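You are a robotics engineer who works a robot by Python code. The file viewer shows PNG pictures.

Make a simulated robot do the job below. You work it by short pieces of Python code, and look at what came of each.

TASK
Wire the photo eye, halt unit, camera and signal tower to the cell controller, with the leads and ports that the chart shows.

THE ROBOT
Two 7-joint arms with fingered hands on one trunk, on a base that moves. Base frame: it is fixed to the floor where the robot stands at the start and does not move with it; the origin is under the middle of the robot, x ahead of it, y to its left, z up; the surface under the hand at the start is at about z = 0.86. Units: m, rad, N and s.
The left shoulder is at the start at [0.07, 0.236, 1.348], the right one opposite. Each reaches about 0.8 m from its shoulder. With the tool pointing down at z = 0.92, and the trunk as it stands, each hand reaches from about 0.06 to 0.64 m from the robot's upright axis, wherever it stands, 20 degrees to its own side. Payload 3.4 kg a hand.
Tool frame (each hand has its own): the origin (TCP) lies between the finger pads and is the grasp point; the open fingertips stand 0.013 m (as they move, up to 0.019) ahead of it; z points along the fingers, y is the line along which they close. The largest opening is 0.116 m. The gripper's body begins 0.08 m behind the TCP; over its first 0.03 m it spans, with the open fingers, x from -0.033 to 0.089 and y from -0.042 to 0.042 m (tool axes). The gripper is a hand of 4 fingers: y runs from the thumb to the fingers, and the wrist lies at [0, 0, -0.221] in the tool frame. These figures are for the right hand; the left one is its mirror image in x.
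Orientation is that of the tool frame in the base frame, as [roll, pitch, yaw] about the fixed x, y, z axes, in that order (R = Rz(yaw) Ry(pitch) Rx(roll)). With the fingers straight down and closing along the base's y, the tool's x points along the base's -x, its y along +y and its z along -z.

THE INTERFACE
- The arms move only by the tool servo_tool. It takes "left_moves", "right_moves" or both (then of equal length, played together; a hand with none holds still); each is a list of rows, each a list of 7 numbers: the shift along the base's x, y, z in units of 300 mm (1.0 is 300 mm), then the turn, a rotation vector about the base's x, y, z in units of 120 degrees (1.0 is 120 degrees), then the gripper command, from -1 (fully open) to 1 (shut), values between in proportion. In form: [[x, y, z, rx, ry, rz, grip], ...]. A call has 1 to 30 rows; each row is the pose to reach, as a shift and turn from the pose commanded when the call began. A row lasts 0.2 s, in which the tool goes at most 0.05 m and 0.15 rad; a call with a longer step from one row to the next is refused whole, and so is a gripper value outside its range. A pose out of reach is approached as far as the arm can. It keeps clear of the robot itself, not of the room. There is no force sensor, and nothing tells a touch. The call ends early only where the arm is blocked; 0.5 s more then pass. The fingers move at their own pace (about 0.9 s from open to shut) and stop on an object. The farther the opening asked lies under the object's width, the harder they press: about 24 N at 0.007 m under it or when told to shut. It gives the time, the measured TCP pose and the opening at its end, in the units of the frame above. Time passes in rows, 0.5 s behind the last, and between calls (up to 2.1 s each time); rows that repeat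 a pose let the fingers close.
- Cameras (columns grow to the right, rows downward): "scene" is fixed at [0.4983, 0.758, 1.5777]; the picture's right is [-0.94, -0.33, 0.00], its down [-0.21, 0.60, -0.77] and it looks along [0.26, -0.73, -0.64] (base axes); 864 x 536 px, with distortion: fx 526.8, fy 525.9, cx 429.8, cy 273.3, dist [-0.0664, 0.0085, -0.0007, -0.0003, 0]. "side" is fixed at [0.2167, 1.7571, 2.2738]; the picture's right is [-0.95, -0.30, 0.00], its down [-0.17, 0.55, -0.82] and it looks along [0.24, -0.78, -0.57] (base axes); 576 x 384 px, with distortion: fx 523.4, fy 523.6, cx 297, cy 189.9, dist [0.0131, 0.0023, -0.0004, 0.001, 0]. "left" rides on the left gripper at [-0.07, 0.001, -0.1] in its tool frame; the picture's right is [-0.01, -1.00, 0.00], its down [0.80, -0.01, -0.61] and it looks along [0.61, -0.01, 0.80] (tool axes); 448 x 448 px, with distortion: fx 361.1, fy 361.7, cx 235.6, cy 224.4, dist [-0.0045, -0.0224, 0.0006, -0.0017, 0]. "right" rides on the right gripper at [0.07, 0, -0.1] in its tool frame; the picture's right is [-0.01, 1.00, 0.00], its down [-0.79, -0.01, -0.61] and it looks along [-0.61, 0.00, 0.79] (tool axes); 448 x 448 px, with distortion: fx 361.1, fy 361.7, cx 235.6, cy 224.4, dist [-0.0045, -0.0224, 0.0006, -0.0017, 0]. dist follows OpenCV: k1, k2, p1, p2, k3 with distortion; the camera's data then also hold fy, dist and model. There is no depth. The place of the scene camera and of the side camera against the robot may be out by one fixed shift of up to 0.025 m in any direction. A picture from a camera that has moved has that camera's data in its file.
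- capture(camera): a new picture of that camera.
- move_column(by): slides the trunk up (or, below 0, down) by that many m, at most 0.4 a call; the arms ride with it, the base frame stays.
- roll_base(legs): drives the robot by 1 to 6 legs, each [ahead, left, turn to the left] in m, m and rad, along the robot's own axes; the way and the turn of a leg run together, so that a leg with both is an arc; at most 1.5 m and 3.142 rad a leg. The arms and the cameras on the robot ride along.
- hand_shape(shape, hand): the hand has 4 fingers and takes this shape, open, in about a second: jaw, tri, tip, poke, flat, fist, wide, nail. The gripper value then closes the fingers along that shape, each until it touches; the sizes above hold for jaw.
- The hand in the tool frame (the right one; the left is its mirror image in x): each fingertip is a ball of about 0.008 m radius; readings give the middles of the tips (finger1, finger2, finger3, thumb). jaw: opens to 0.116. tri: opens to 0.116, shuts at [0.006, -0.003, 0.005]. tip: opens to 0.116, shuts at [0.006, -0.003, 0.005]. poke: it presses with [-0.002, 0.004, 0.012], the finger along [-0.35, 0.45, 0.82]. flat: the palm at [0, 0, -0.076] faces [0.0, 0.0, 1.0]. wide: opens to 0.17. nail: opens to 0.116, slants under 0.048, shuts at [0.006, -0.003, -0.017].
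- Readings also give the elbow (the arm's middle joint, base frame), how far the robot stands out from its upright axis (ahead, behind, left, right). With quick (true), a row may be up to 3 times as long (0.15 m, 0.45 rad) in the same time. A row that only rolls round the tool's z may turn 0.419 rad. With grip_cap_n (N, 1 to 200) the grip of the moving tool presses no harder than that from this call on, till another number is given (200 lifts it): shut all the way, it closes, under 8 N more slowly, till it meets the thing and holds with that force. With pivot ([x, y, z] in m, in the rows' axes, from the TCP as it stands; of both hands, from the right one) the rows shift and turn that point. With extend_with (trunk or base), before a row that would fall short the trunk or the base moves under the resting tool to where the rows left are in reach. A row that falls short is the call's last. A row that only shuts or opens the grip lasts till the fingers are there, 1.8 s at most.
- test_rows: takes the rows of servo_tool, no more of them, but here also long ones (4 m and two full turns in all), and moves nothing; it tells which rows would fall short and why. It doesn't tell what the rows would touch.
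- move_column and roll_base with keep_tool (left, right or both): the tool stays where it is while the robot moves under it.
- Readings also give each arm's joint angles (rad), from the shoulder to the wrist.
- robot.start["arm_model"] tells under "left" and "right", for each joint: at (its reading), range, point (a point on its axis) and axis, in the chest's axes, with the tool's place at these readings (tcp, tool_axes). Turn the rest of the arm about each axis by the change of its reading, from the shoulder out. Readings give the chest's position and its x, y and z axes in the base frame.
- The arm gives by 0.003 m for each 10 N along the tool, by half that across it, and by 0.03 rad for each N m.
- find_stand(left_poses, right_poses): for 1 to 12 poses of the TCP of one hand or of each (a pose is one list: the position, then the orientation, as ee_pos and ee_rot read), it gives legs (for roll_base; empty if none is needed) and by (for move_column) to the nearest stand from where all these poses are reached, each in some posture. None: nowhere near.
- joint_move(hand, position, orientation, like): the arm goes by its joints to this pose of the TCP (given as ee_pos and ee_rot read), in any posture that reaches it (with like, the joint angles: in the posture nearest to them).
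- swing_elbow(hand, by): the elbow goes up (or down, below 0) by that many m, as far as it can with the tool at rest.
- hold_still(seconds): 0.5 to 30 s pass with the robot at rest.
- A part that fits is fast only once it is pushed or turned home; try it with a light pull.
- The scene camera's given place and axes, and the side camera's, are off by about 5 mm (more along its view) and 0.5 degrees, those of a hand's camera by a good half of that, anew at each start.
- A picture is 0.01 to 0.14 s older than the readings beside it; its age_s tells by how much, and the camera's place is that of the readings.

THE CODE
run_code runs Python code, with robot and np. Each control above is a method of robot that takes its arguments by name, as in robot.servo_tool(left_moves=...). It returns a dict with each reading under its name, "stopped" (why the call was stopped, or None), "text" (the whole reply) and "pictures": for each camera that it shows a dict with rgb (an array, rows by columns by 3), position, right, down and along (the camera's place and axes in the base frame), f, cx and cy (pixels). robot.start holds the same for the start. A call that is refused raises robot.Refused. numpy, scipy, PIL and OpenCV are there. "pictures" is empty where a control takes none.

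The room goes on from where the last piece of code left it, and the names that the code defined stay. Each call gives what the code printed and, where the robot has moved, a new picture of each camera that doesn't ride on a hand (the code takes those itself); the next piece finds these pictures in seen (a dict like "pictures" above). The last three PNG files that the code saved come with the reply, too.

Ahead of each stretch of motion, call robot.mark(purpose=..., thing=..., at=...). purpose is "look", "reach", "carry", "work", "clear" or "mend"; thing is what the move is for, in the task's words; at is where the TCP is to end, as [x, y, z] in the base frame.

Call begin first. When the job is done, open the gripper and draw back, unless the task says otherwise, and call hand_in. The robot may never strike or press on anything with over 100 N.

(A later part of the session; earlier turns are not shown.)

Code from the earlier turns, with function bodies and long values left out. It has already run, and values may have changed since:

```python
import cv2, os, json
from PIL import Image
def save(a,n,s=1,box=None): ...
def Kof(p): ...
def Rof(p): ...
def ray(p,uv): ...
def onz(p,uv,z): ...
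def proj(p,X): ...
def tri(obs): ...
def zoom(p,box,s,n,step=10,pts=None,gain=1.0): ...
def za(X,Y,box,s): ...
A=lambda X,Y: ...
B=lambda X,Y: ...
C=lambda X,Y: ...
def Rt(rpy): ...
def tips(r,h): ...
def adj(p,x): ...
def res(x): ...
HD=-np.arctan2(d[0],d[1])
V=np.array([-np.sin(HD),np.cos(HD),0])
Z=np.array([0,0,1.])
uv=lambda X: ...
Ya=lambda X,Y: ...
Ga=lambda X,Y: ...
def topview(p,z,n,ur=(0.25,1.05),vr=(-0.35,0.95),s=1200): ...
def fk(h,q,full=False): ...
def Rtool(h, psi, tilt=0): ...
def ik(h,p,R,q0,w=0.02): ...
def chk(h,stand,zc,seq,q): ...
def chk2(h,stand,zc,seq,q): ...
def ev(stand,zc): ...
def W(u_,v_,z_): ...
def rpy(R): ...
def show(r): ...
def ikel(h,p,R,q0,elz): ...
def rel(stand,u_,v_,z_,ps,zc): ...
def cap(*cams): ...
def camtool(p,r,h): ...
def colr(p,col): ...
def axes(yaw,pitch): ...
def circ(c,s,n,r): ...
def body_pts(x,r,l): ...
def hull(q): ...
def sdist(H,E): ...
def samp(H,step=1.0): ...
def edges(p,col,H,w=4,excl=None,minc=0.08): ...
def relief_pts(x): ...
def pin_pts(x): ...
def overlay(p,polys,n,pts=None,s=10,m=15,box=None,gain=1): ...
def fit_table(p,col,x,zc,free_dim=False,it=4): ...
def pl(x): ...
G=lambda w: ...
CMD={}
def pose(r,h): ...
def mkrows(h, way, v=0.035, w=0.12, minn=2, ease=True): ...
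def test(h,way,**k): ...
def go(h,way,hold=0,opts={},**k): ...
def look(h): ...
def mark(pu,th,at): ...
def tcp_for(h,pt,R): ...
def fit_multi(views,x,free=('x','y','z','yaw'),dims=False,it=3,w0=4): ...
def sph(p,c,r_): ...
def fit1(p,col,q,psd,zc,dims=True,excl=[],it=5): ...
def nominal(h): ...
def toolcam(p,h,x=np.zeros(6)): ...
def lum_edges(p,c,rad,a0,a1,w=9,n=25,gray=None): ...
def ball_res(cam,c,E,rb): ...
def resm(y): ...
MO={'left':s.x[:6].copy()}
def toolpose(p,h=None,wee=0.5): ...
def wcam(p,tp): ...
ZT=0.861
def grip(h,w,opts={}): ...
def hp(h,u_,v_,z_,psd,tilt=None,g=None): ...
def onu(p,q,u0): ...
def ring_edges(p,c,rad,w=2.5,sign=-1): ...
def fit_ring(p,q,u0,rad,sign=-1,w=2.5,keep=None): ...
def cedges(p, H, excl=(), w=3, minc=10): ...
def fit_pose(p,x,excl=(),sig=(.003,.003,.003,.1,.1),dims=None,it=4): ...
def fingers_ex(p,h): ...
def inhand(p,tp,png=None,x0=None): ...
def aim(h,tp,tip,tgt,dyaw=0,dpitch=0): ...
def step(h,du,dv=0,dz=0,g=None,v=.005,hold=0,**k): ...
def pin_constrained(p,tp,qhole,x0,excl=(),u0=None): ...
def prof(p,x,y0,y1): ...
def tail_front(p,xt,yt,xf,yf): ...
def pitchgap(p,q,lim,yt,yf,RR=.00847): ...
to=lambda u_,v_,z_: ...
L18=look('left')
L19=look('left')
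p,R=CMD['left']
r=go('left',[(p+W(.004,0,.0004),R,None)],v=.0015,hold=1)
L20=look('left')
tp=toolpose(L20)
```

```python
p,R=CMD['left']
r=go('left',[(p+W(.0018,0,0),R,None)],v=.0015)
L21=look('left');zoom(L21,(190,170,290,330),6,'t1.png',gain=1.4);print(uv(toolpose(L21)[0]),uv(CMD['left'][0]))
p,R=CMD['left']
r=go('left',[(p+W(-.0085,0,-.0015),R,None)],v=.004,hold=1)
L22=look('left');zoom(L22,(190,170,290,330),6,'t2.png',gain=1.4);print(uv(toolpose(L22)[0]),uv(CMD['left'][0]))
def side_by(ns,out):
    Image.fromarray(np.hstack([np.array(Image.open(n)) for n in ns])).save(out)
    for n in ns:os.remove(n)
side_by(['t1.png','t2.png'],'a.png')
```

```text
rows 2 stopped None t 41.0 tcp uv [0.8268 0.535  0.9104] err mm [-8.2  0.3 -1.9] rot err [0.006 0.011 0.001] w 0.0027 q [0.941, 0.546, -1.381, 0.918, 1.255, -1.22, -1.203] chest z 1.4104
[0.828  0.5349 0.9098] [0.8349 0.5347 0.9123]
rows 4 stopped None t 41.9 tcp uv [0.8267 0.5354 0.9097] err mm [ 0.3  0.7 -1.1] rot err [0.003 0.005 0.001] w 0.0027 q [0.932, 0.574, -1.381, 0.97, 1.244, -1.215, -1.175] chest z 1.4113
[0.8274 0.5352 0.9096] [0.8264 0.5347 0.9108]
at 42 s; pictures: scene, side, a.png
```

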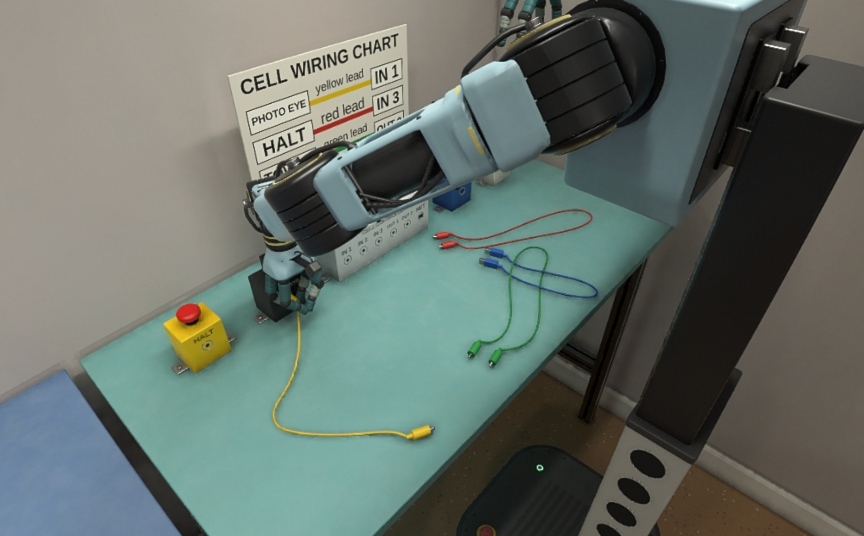

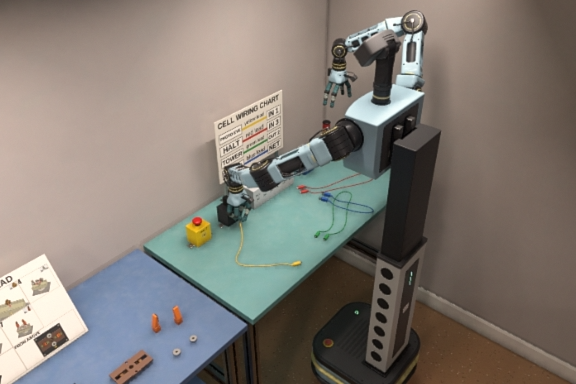

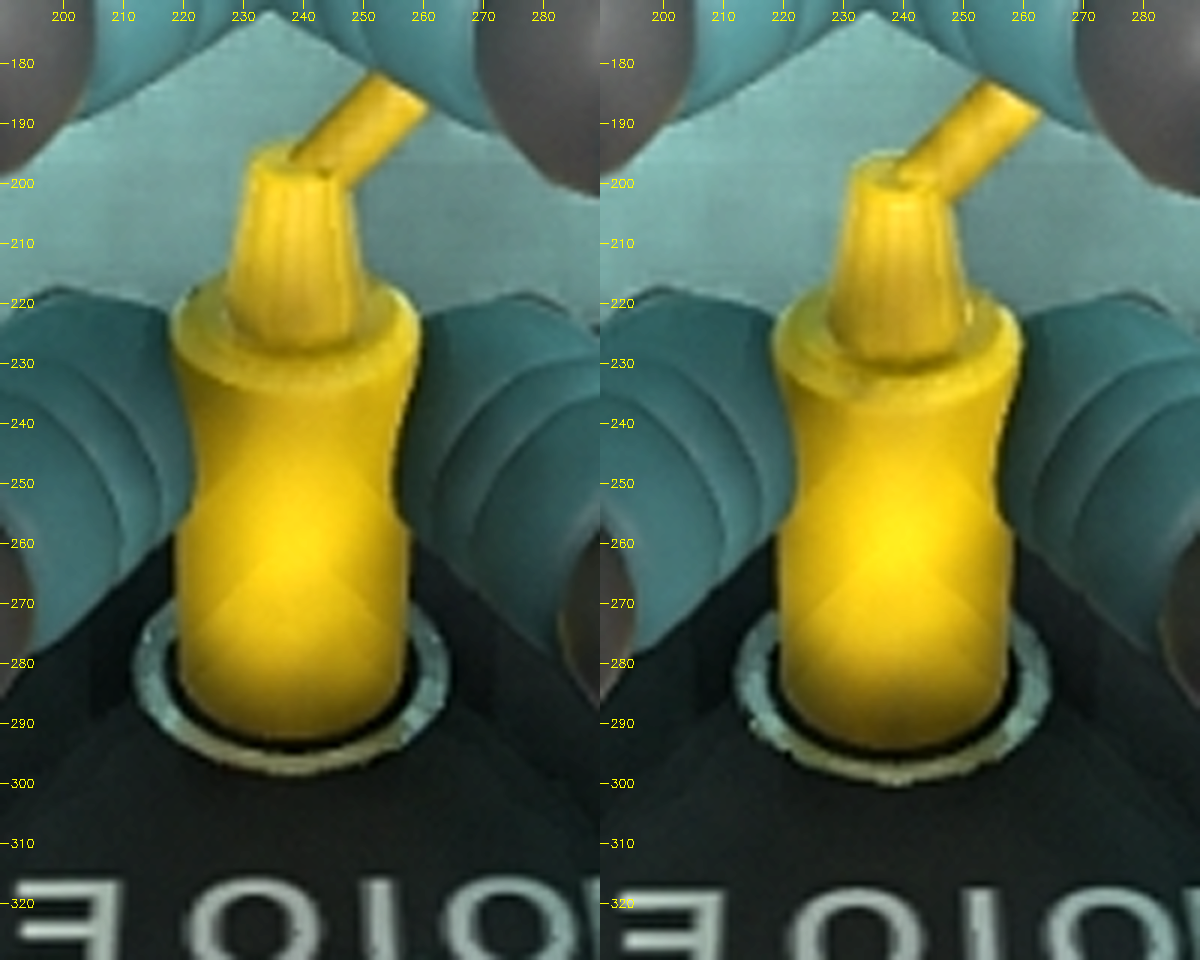

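```python
TILT=np.radians(-4);PIN={'left':np.array([.019,0,.0048]),'right':np.array([-.019,0,.0048])}
p,R=CMD['left'];mark('clear','yellow lead',p+W(-.012,0,.03))
r=grip('left',.022)
L23=look('left');zoom(L23,(190,170,290,330),5,'b.png',gain=1.4)
y2=W(.4945,.5655,.8685);f=axes(np.radians(-116.2)+HD,0)[0];g=uv(y2-.0063*f)
way=[(p+W(-.008,0,.025),R,None),hp('left',.74,.55,.945,-30),hp('left',.58,.57,.935,-92),hp('left',g[0],g[1],.895,-116.2)]
test('left',way);mark('reach','yellow lead',way[-1][0])
r=go('left',way,hold=1)
L24=look('left');save(L24['rgb'],'a.png',2)
tp=toolpose(L24);w=wcam(L24,tp);x,r_,l_,E,e=fit1(w,'y',proj(w,y2),-116,.8685);print(pl(x),r_,l_,e,len(E))
```

```text
stopped None t 43.1 w 0.0232 [[-0.0189, 0.0193, 0.0055], [0.0189, 0.02, 0.0041], [0.0188, -0.0202, 0.0041], [-0.0192, -0.0195, 0.0048]]
21 every row is in reach
left fingertips at the last pose, as now bent (base frame): [[0.691, 0.38, 0.898], [0.662, 0.356, 0.896], [0.689, 0.326, 0.896], [0.717, 0.352, 0.898]]
rows 22 stopped None t 47.7 tcp uv [0.5038 0.5878 0.9029] err mm [-1.7 -0.   1.8] rot err [-0.005 -0.003 -0.002] w 0.0232 q [0.59, 1.433, -1.803, 2.192, 0.435, -0.859, -2.318] chest z 1.4102
[   0.4939    0.5662    0.8685 -115.9605    0.    ] 0.0074023906978375985 0.026460148491456288 0.39371477734531046 158
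at 48 s; pictures: scene, side, b.png, a.png
```

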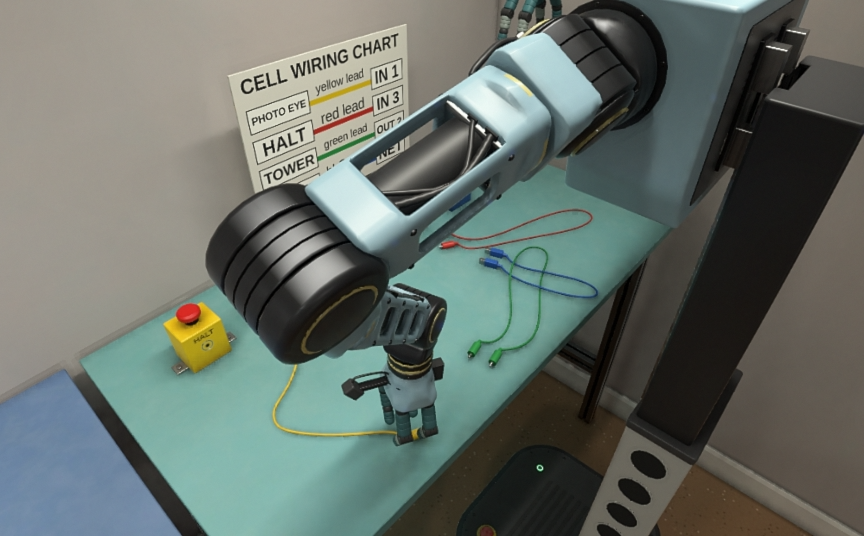

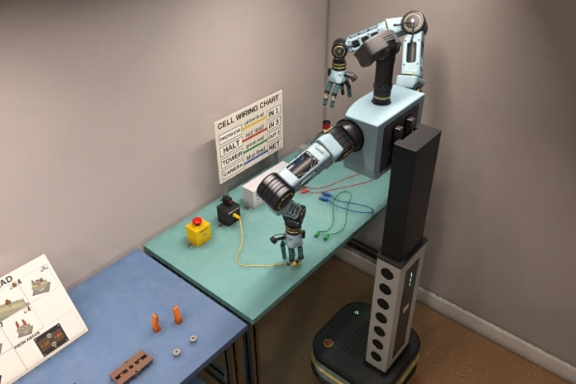

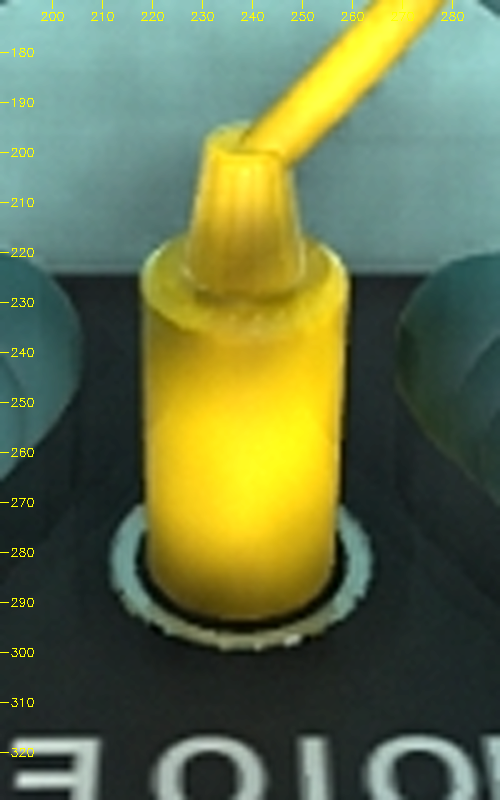

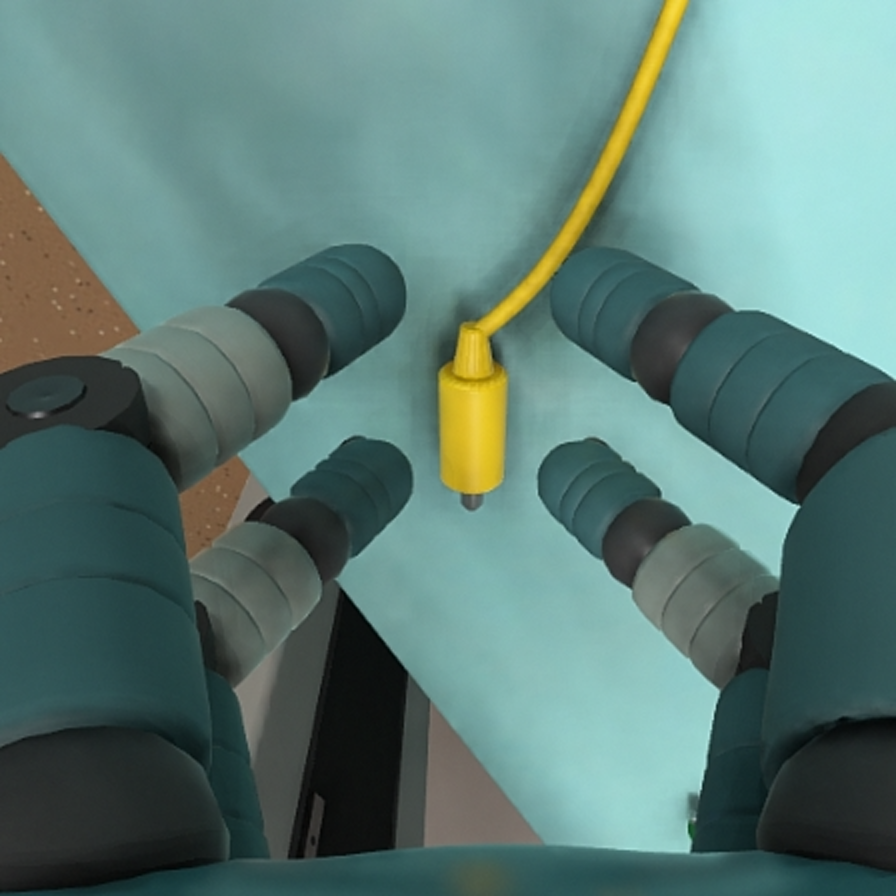

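```python
print(uv(tp[0]),uv(CMD['left'][0]))
def descend(h,tp,x,back,zb,wd,v=.012,tilt=None,wcmd=.5):
    # pinch point 'back' behind the body's middle, ball centres at height zb
    f=axes(x[3],0)[0];Rg=Rtool(h,x[3],TILT if tilt is None else tilt);pt=x[:3]-back*f;pt[2]=zb
    pg=tcp_for(h,pt,Rg);off=CMD[h][0]-tp[0];off[2]*=wcmd
    Rc=Rg
    return go(h,[(pg+off+[0,0,.010],Rc,G(wd)),(pg+off,Rc,G(wd))],v=v,hold=1)
r=descend('left',tp,x,.0063,.8668,.0232)
L25=look('left');tp=toolpose(L25);print(uv(tp[0]),uv(CMD['left'][0]),'ball',uv(tp[0]+tp[1]@PIN['left']));zoom(L25,(170,130,310,310),5,'a.png',gain=1.3)
w=wcam(L25,tp);x,r_,l_,E,e=fit1(w,'y',proj(w,x[:3]),-116,.8685);print(pl(x),r_,l_,e,len(E))
```

```text
[0.5044 0.587  0.9026] [0.5055 0.5879 0.9011]
rows 4 stopped None t 48.8 tcp uv [0.5055 0.5896 0.8747] err mm [-0.3  0.1  2.5] rot err [-0.003 -0.004  0.004] w 0.0234 q [0.562, 1.351, -1.806, 2.077, 0.419, -0.815, -2.288] chest z 1.41
[0.506  0.5893 0.8749] [0.5059 0.5895 0.8722] ball [0.4979 0.5725 0.8687]
[   0.4959    0.5649    0.8685 -115.1553    0.    ] 0.007354786050142725 0.026248162674881968 0.42462671997902657 179
at 49 s; pictures: scene, side, a.png
```

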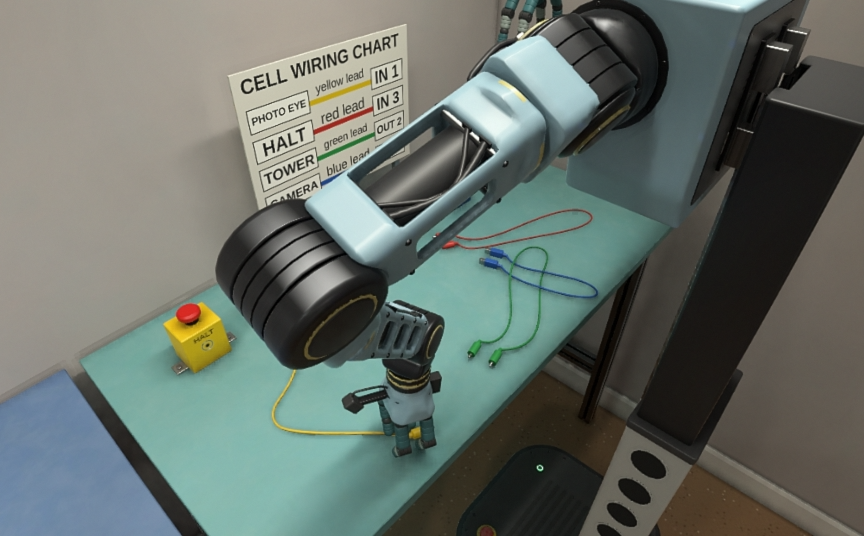

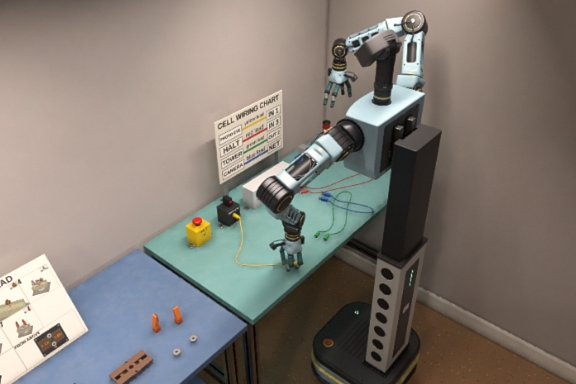

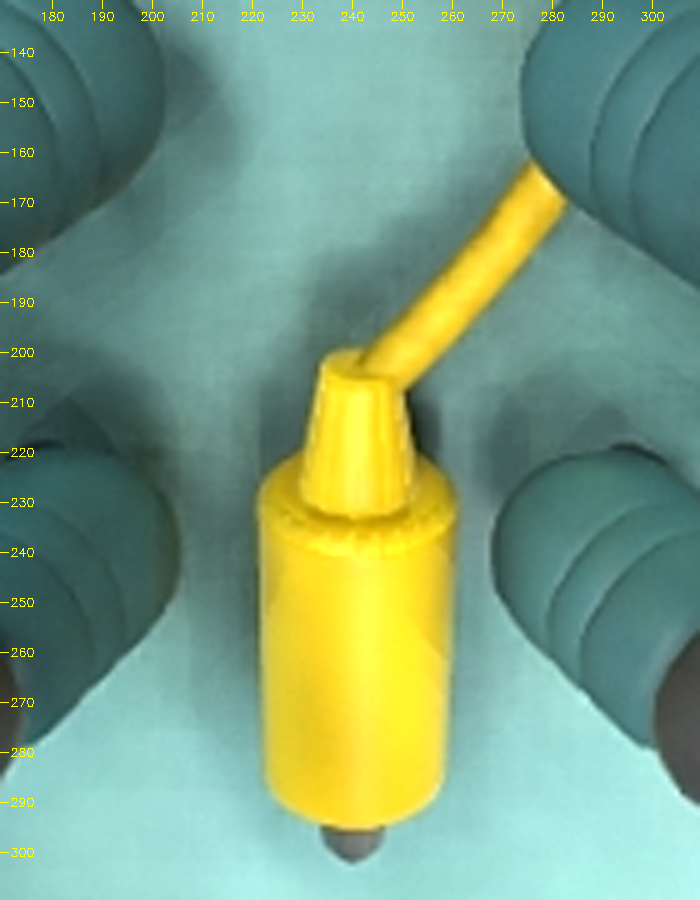

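```python
f,s,n=axes(x[3],0);p,R=CMD['left']
r=go('left',[(p+f*.002+s*.0013-Z*.0025,R,None)],v=.002)
r=grip('left',0.)
L26=look('left');tp=toolpose(L26);print(uv(tp[0]),uv(CMD['left'][0]),'ball',uv(tp[0]+tp[1]@PIN['left']));zoom(L26,(170,130,310,310),5,'a.png',gain=1.3)
```

```text
rows 2 stopped None t 49.6 tcp uv [0.5055 0.5882 0.8751] err mm [-0.6  1.1  5.4] rot err [-0.    -0.001  0.007] w 0.0217 q [0.562, 1.347, -1.805, 2.079, 0.421, -0.82, -2.286] chest z 1.4094
stopped None t 54.8 w 0.0104 [[-0.0186, -0.0011, 0.0016], [0.0189, 0.0152, 0.0031], [0.0188, -0.0088, 0.0033], [-0.0193, -0.0111, 0.003]]
[0.5065 0.5873 0.8735] [0.5062 0.5871 0.8697] ball [0.4984 0.5706 0.8674]
at 55 s; pictures: scene, side, a.png
```

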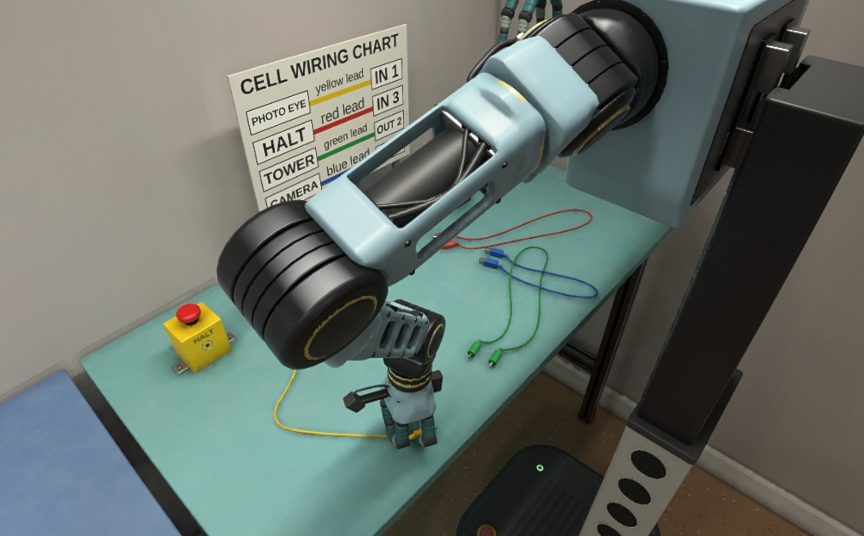

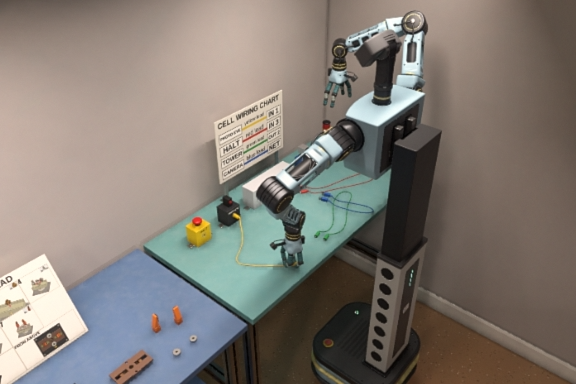

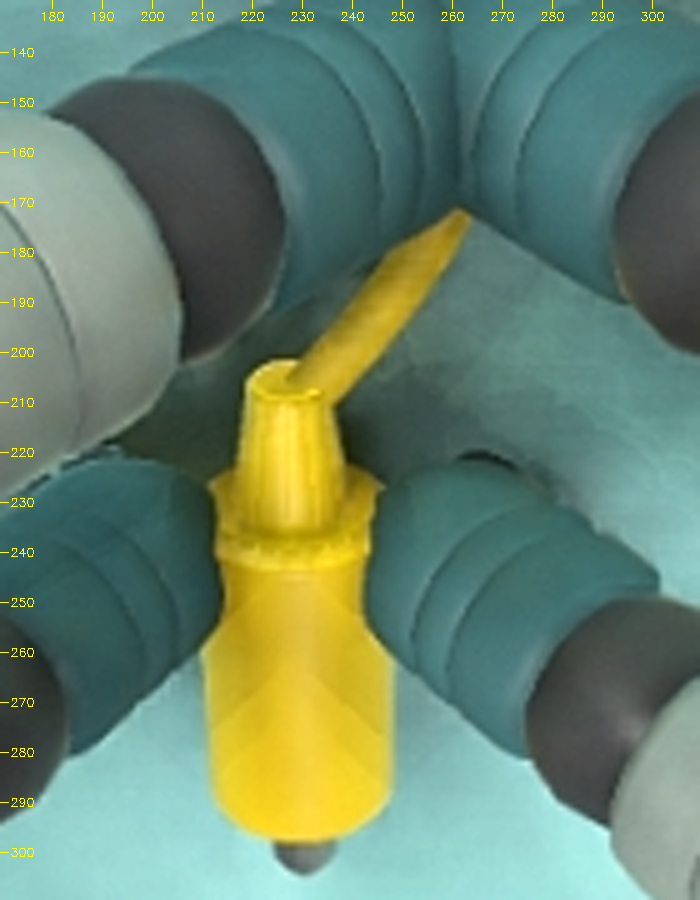

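```python
p0,R0=CMD['left']
way=[(p0+[0,0,.025],R0,None),hp('left',.57,.54,.925,-80),hp('left',.72,.43,.92,-22),hp('left',.811,.386,.905,0)]
test('left',way)
mark('carry','yellow lead',way[-1][0])
r=go('left',way,hold=1);print(r['left_fingertips'])
L27=look('left');save(L27['rgb'],'a.png',2);zoom(L27,(100,180,330,380),5,'b.png')
```

```text
22 every row is in reach
left fingertips at the last pose, as now bent (base frame): [[0.862, 0.066, 0.911], [0.891, 0.037, 0.907], [0.9, 0.059, 0.907], [0.865, 0.076, 0.91]]
rows 23 stopped None t 62.7 tcp uv [0.7932 0.3856 0.9107] err mm [ 0.8 -0.4 -0.4] rot err [0.008 0.003 0.001] w 0.0103 q [0.86, 0.375, -1.347, 1.148, 1.033, -1.314, -0.798] chest z 1.4078
[[-0.0186, -0.0011, 0.0016], [0.0189, 0.0152, 0.0031], [0.0188, -0.0088, 0.0033], [-0.0188, -0.0111, 0.0032]]
at 63 s; pictures: scene, side, a.png, b.png
```

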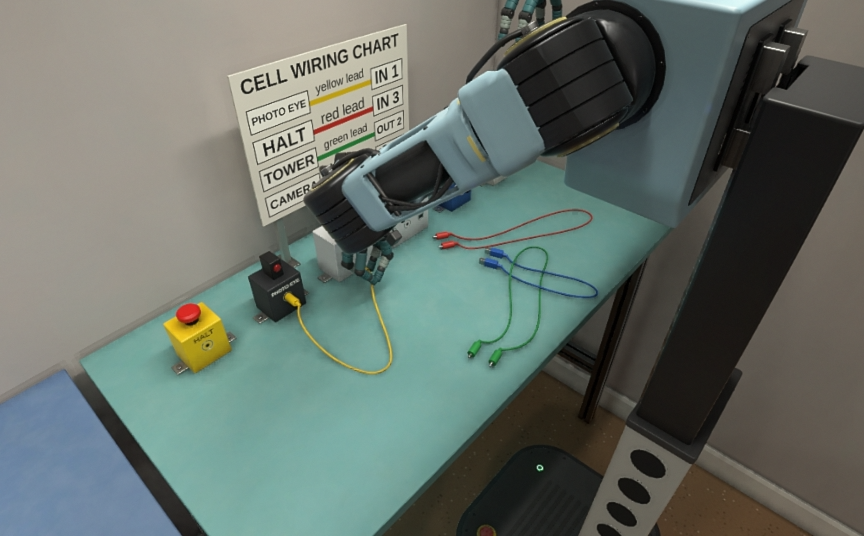

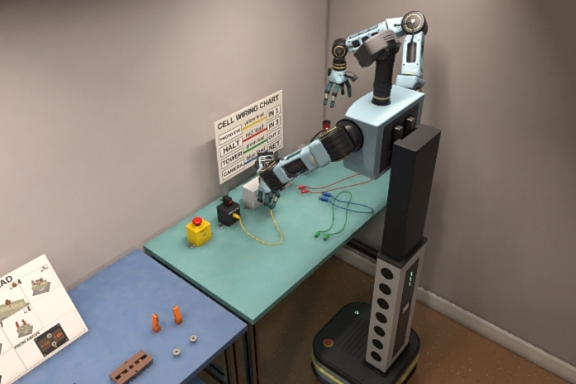

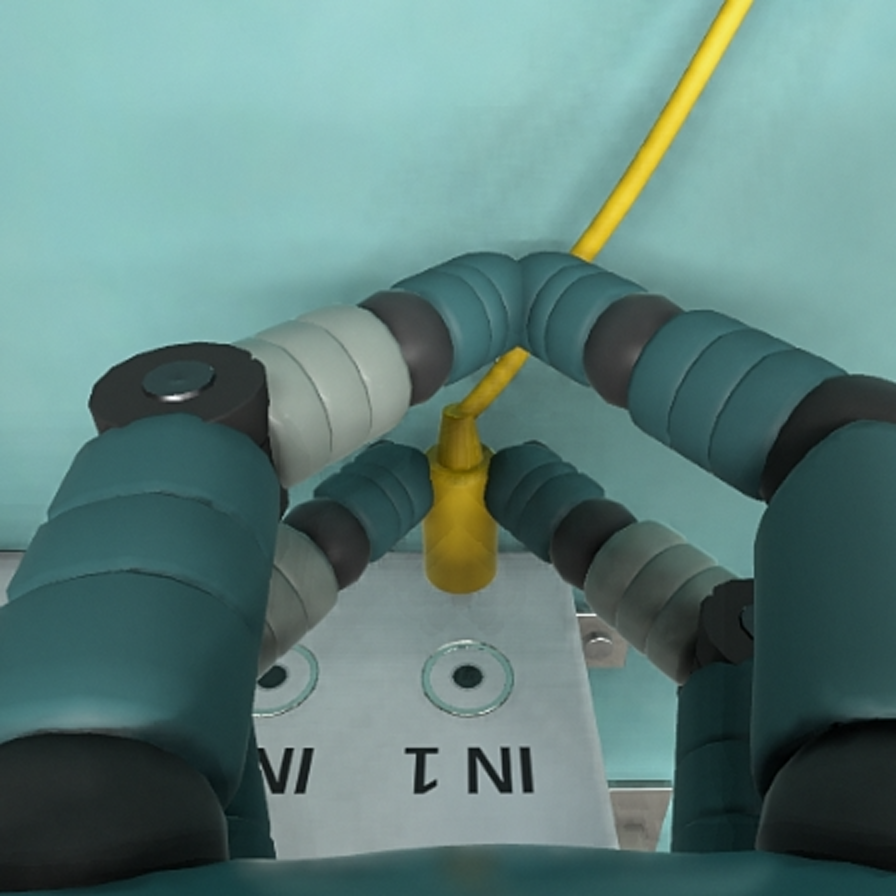

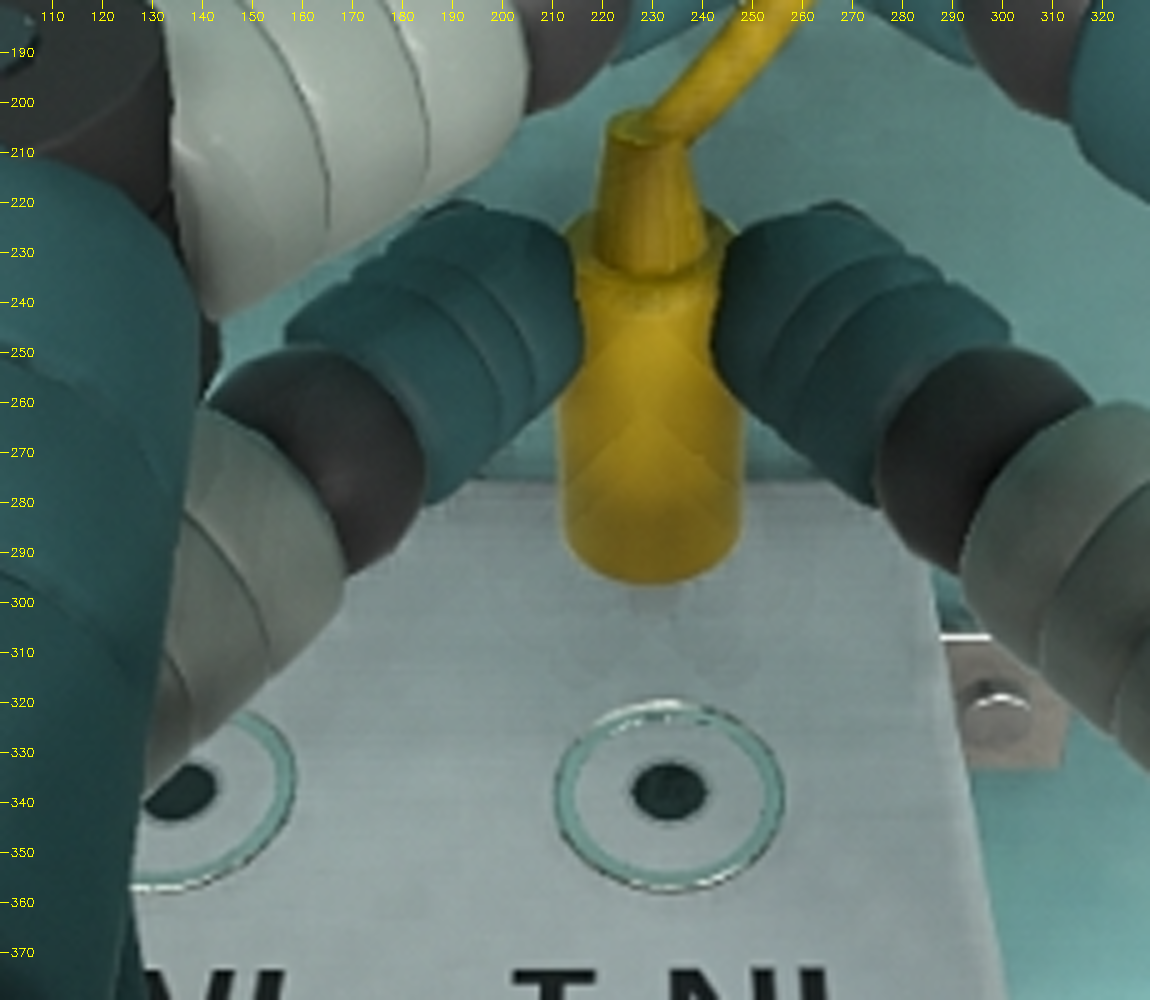

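```python
def fingers_ex(p,h,grow=.0092):
    tc=toolcam(p,h,MO[h]);sx=1 if h=='left' else -1;o=[]
    for t in p['r'][h+'_fingertips']:
        if t[0]*sx>0:
            ft=[q for q in p['r'][h+'_fingertips'] if q[0]*sx>0];sy=1 if t[1]>=max(q[1] for q in ft) else -1
            a=np.array([.019*sx,t[1],t[2]]);b=a+[0,.022*sy,-.026]
            o.append(hull(np.vstack([sph(tc,a,grow),sph(tc,b,grow)])))
    return o
tp=toolpose(L27);w=wcam(L27,tp);print(uv(tp[0]),uv(CMD['left'][0]))
print('bottom',uv(onz(w,(200,prof(L27,200,272,279)),ZT)),uv(onz(w,(258,prof(L27,258,272,279)),ZT)))
for u0 in(.862,.864,.866):
    c,rr,E,e=fit_ring(w,(233.3,338),u0,.003,1,1.5);c1_,r1_,_,_=fit_ring(w,(233.3,338),u0,.0103,1,1.5)
    c2,r2,E,e=fit_ring(w,(135.3,338),u0,.0103,1,1.5,keep=lambda E:(E[:,0]-128)>(338-E[:,1])*1.1+6)
    print(uv(c),round(rr,5),uv(c1_),round(r1_,5),uv(c2),round(r2,5),'pitch',(c1_-c2)@V)
f=tp[1][:,0]
x27,tip27=inhand(L27,tp,'a.png',x0=np.r_[tp[0]+tp[1]@[.028,.003,.004],HD,0])
tp26=toolpose(L26);x26,tip26=inhand(L26,tp26,'b.png',x0=np.r_[tp26[0]+tp26[1]@[.028,.003,.004],np.radians(-115)+HD,0])
```

```text
[0.7933 0.3854 0.91  ] [0.7924 0.386  0.9111]
bottom [0.8666 0.3658 0.861 ] [0.8668 0.3981 0.861 ]
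[0.862  0.3843 0.9074] 0.00318 [0.862  0.3843 0.9076] 0.01039 [0.862  0.3408 0.9076] 0.01062 pitch 0.043573844019367446
[0.864  0.3843 0.9057] 0.00323 [0.864  0.3844 0.9061] 0.01045 [0.864  0.3402 0.906 ] 0.01075 pitch 0.044198586173924796
[0.866  0.3843 0.9041] 0.00328 [0.866  0.3844 0.9046] 0.01055 [0.866  0.34   0.9038] 0.01021 pitch 0.04433388142122024
plug [0.822  0.3827 0.9014 0.2824 2.8682] fit 0.33 88 centre in tool mm [29.3  2.7  6.4] tip [0.8441 0.3828 0.9025]
plug [   0.4925    0.5651    0.8692 -114.5704   -1.8109] fit 0.12 90 centre in tool mm [26.3  2.9  2.5] tip [0.4833 0.545  0.8685]
at 63 s; pictures: a.png, b.png
```

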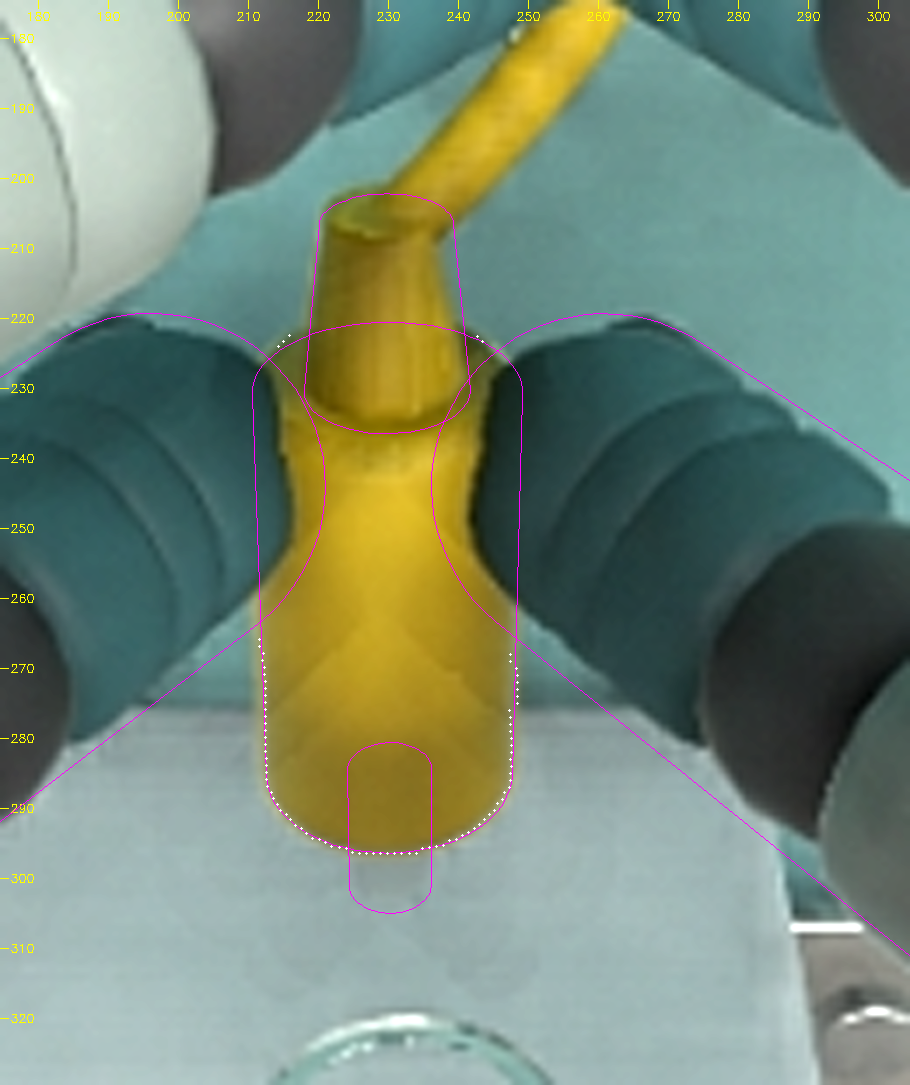

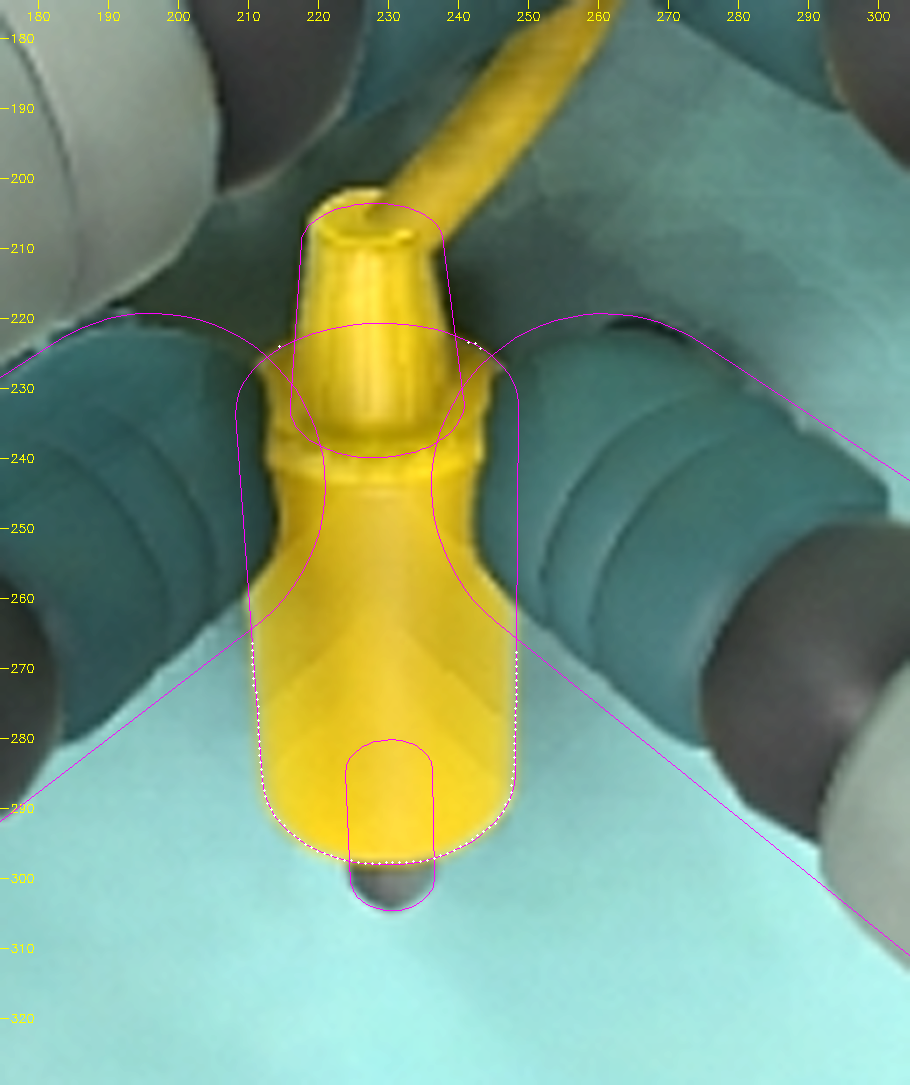

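```python
p,R=CMD['left'];mark('carry','yellow lead',p+W(.019,.0015,.0003))
r=step('left',.019,.0015,.0003,v=.01)
L28=look('left');tp=toolpose(L28);w=wcam(L28,tp);print(uv(tp[0]),uv(CMD['left'][0]))
zoom(L28,(185,190,285,340),7,'a.png',gain=1.2)
```

```text
rows 3 stopped None t 63.8 tcp uv [0.8107 0.3876 0.912 ] err mm [-0.6  0.1  0.6] rot err [ 0.008  0.003 -0.001] w 0.0103 q [0.887, 0.326, -1.333, 1.038, 1.051, -1.307, -0.862] chest z 1.4078
[0.8113 0.3878 0.9112] [0.8114 0.3875 0.9114]
at 64 s; pictures: scene, side, a.png
```

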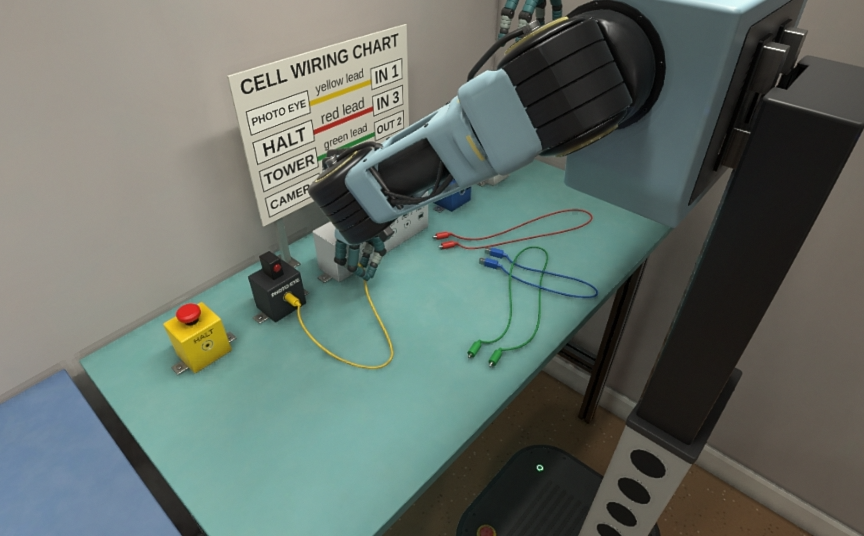

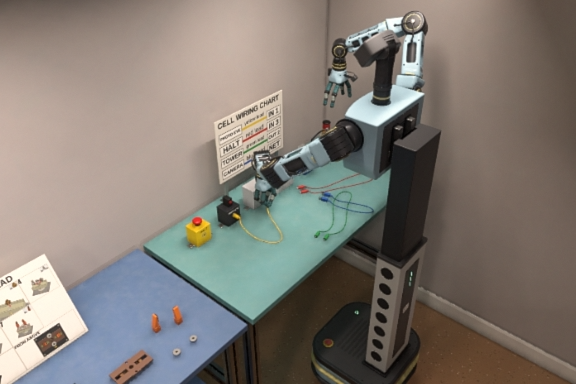

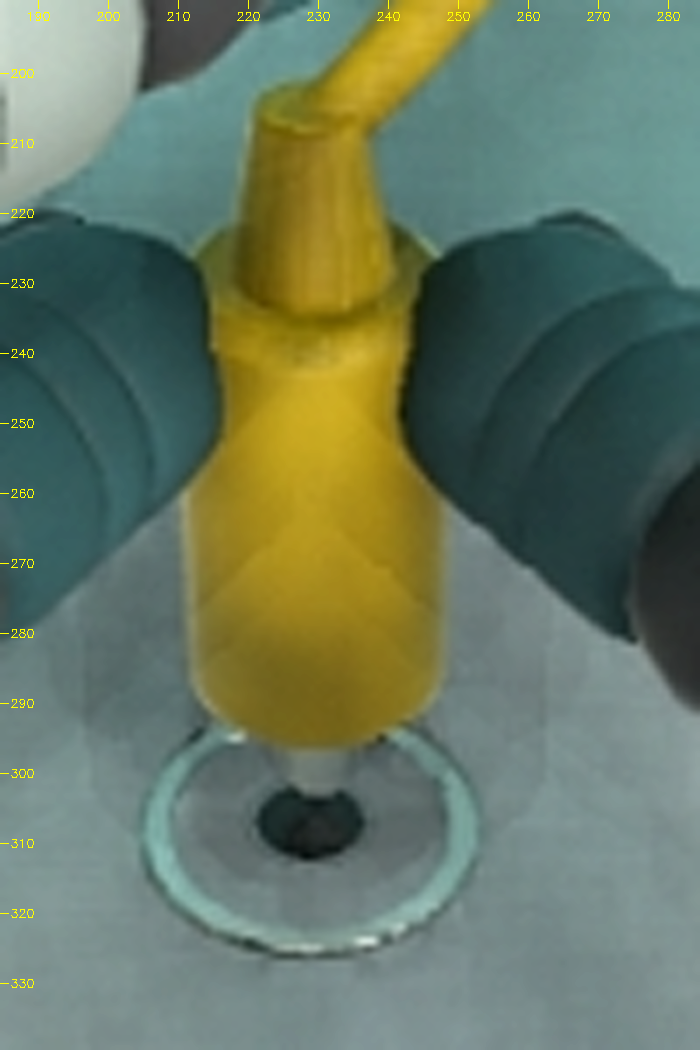

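```python
p,R=CMD['left'];mark('work','yellow lead',p+W(.013,0,0))
r=go('left',[(p+W(.003,-.0003,0),R,None),(p+W(.0085,-.0003,.0004),R,None)],v=.003)
L29=look('left');tp=toolpose(L29);print(uv(tp[0]),uv(CMD['left'][0]),r['left_fingertips'])
zoom(L29,(185,190,285,340),7,'a.png',gain=1.2)
```

```text
rows 4 stopped None t 65.0 tcp uv [0.8177 0.3877 0.9127] err mm [-2.1  0.5  0.9] rot err [ 0.01   0.004 -0.001] w 0.0103 q [0.899, 0.293, -1.326, 0.972, 1.059, -1.306, -0.897] chest z 1.4087
[0.8182 0.3869 0.9121] [0.8199 0.3872 0.9118] [[-0.0186, -0.0011, 0.0016], [0.0189, 0.0152, 0.0031], [0.0188, -0.0088, 0.0033], [-0.0188, -0.0111, 0.0032]]
at 65 s; pictures: scene, side, a.png
```

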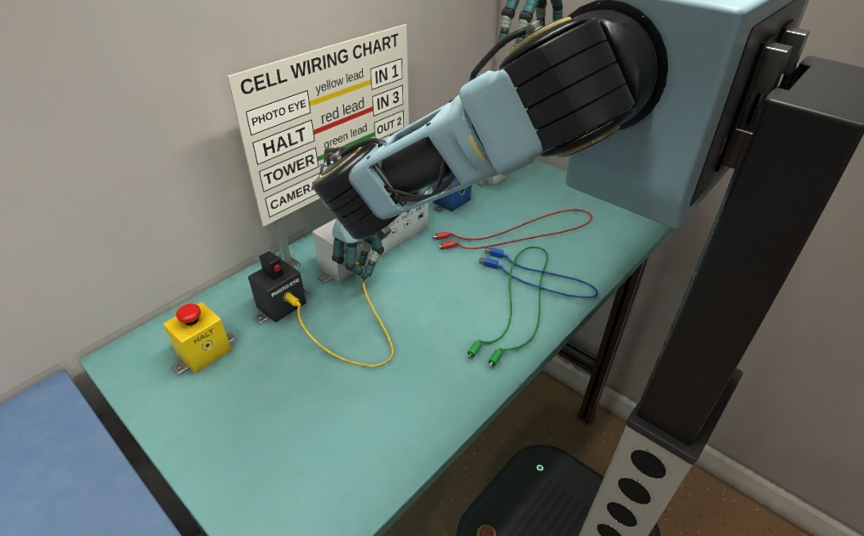

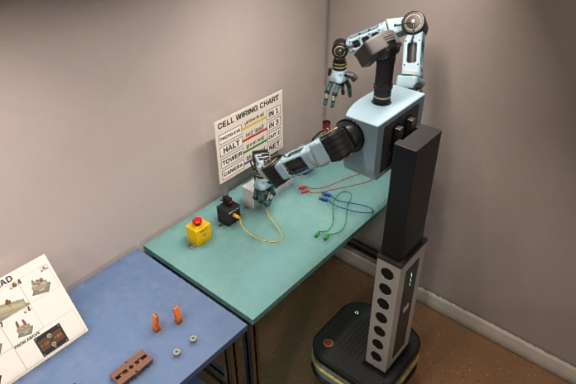

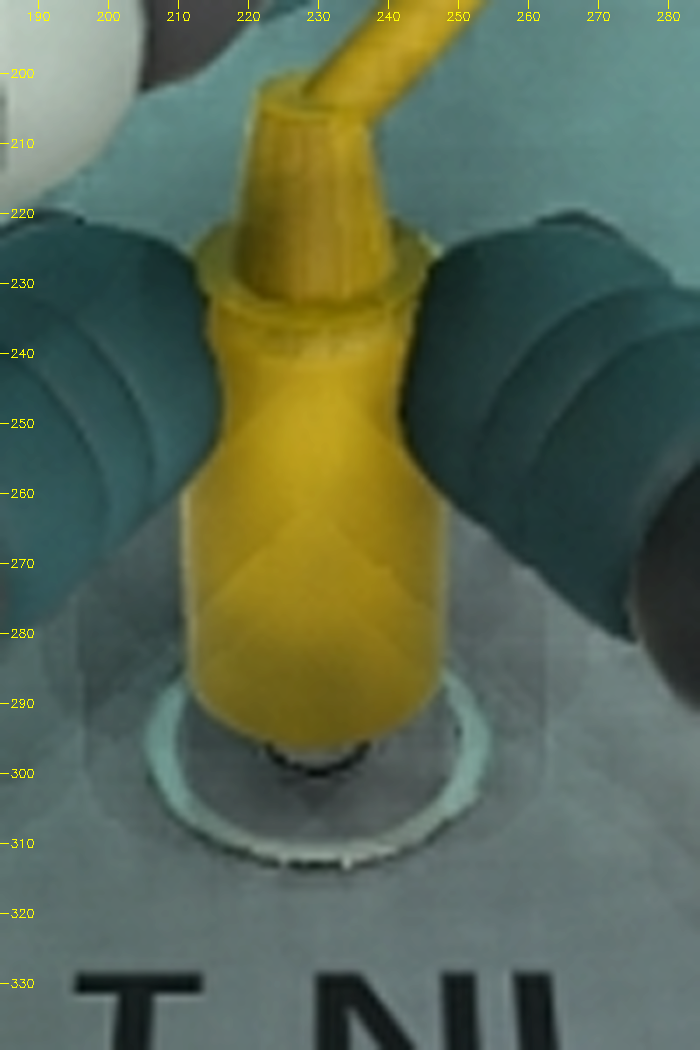

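```python
r=step('left',.0065,0,.0006,v=.002)
L30=look('left');tp=toolpose(L30);print(uv(tp[0]),uv(CMD['left'][0]),r['left_fingertips'])
zoom(L30,(185,170,285,320),7,'a.png',gain=1.2)
```

```text
rows 4 stopped None t 68.4 tcp uv [0.8227 0.3862 0.9122] err mm [-3.6 -1.  -0.2] rot err [ 0.01   0.004 -0.001] w 0.0103 q [0.909, 0.269, -1.321, 0.923, 1.063, -1.302, -0.92] chest z 1.4087
[0.8235 0.3865 0.9122] [0.8264 0.3872 0.9124] [[-0.0186, -0.0011, 0.0016], [0.0189, 0.0152, 0.0031], [0.0188, -0.0088, 0.0033], [-0.0188, -0.0111, 0.0032]]
at 68 s; pictures: scene, side, a.png
```

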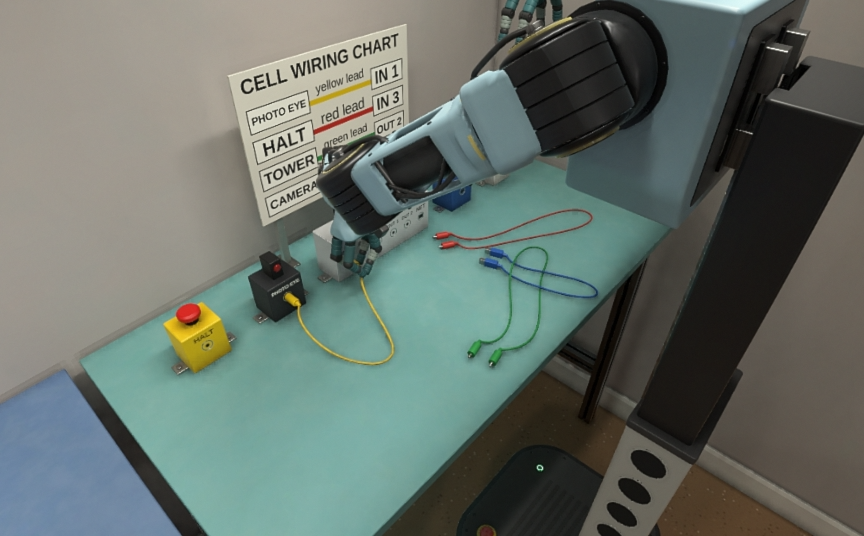

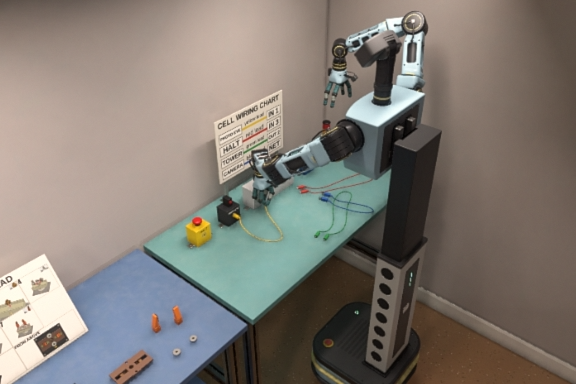

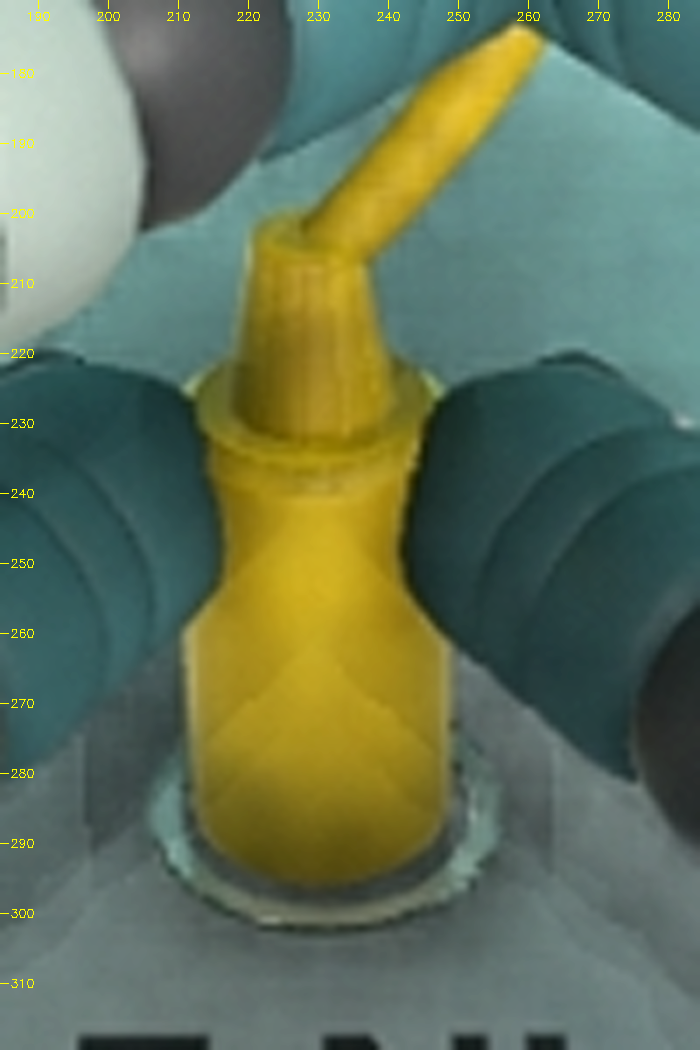

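```python
r=step('left',.0033,0,0,v=.002)
L31=look('left');print(uv(toolpose(L31)[0]),uv(CMD['left'][0]));zoom(L31,(185,170,285,320),6,'t1.png',gain=1.2)
r=step('left',-.0072,0,-.0005,v=.004,hold=1)
L32=look('left');print(uv(toolpose(L32)[0]),uv(CMD['left'][0]));zoom(L32,(185,170,285,320),6,'t2.png',gain=1.2)
side_by(['t1.png','t2.png'],'a.png')
```

```text
rows 2 stopped None t 71.2 tcp uv [0.8237 0.3873 0.9126] err mm [-6.   0.1  0.2] rot err [ 0.012  0.005 -0.001] w 0.0103 q [0.913, 0.255, -1.319, 0.895, 1.068, -1.302, -0.935] chest z 1.4088
[0.8244 0.3874 0.9117] [0.8297 0.3872 0.9124]
rows 4 stopped None t 72.5 tcp uv [0.822  0.3871 0.9109] err mm [-0.5 -0.1 -1. ] rot err [ 0.007 -0.     0.   ] w 0.0103 q [0.902, 0.284, -1.321, 0.953, 1.056, -1.302, -0.908] chest z 1.4083
[0.8232 0.3873 0.9109] [0.8225 0.3872 0.9119]
at 72 s; pictures: scene, side, a.png
```

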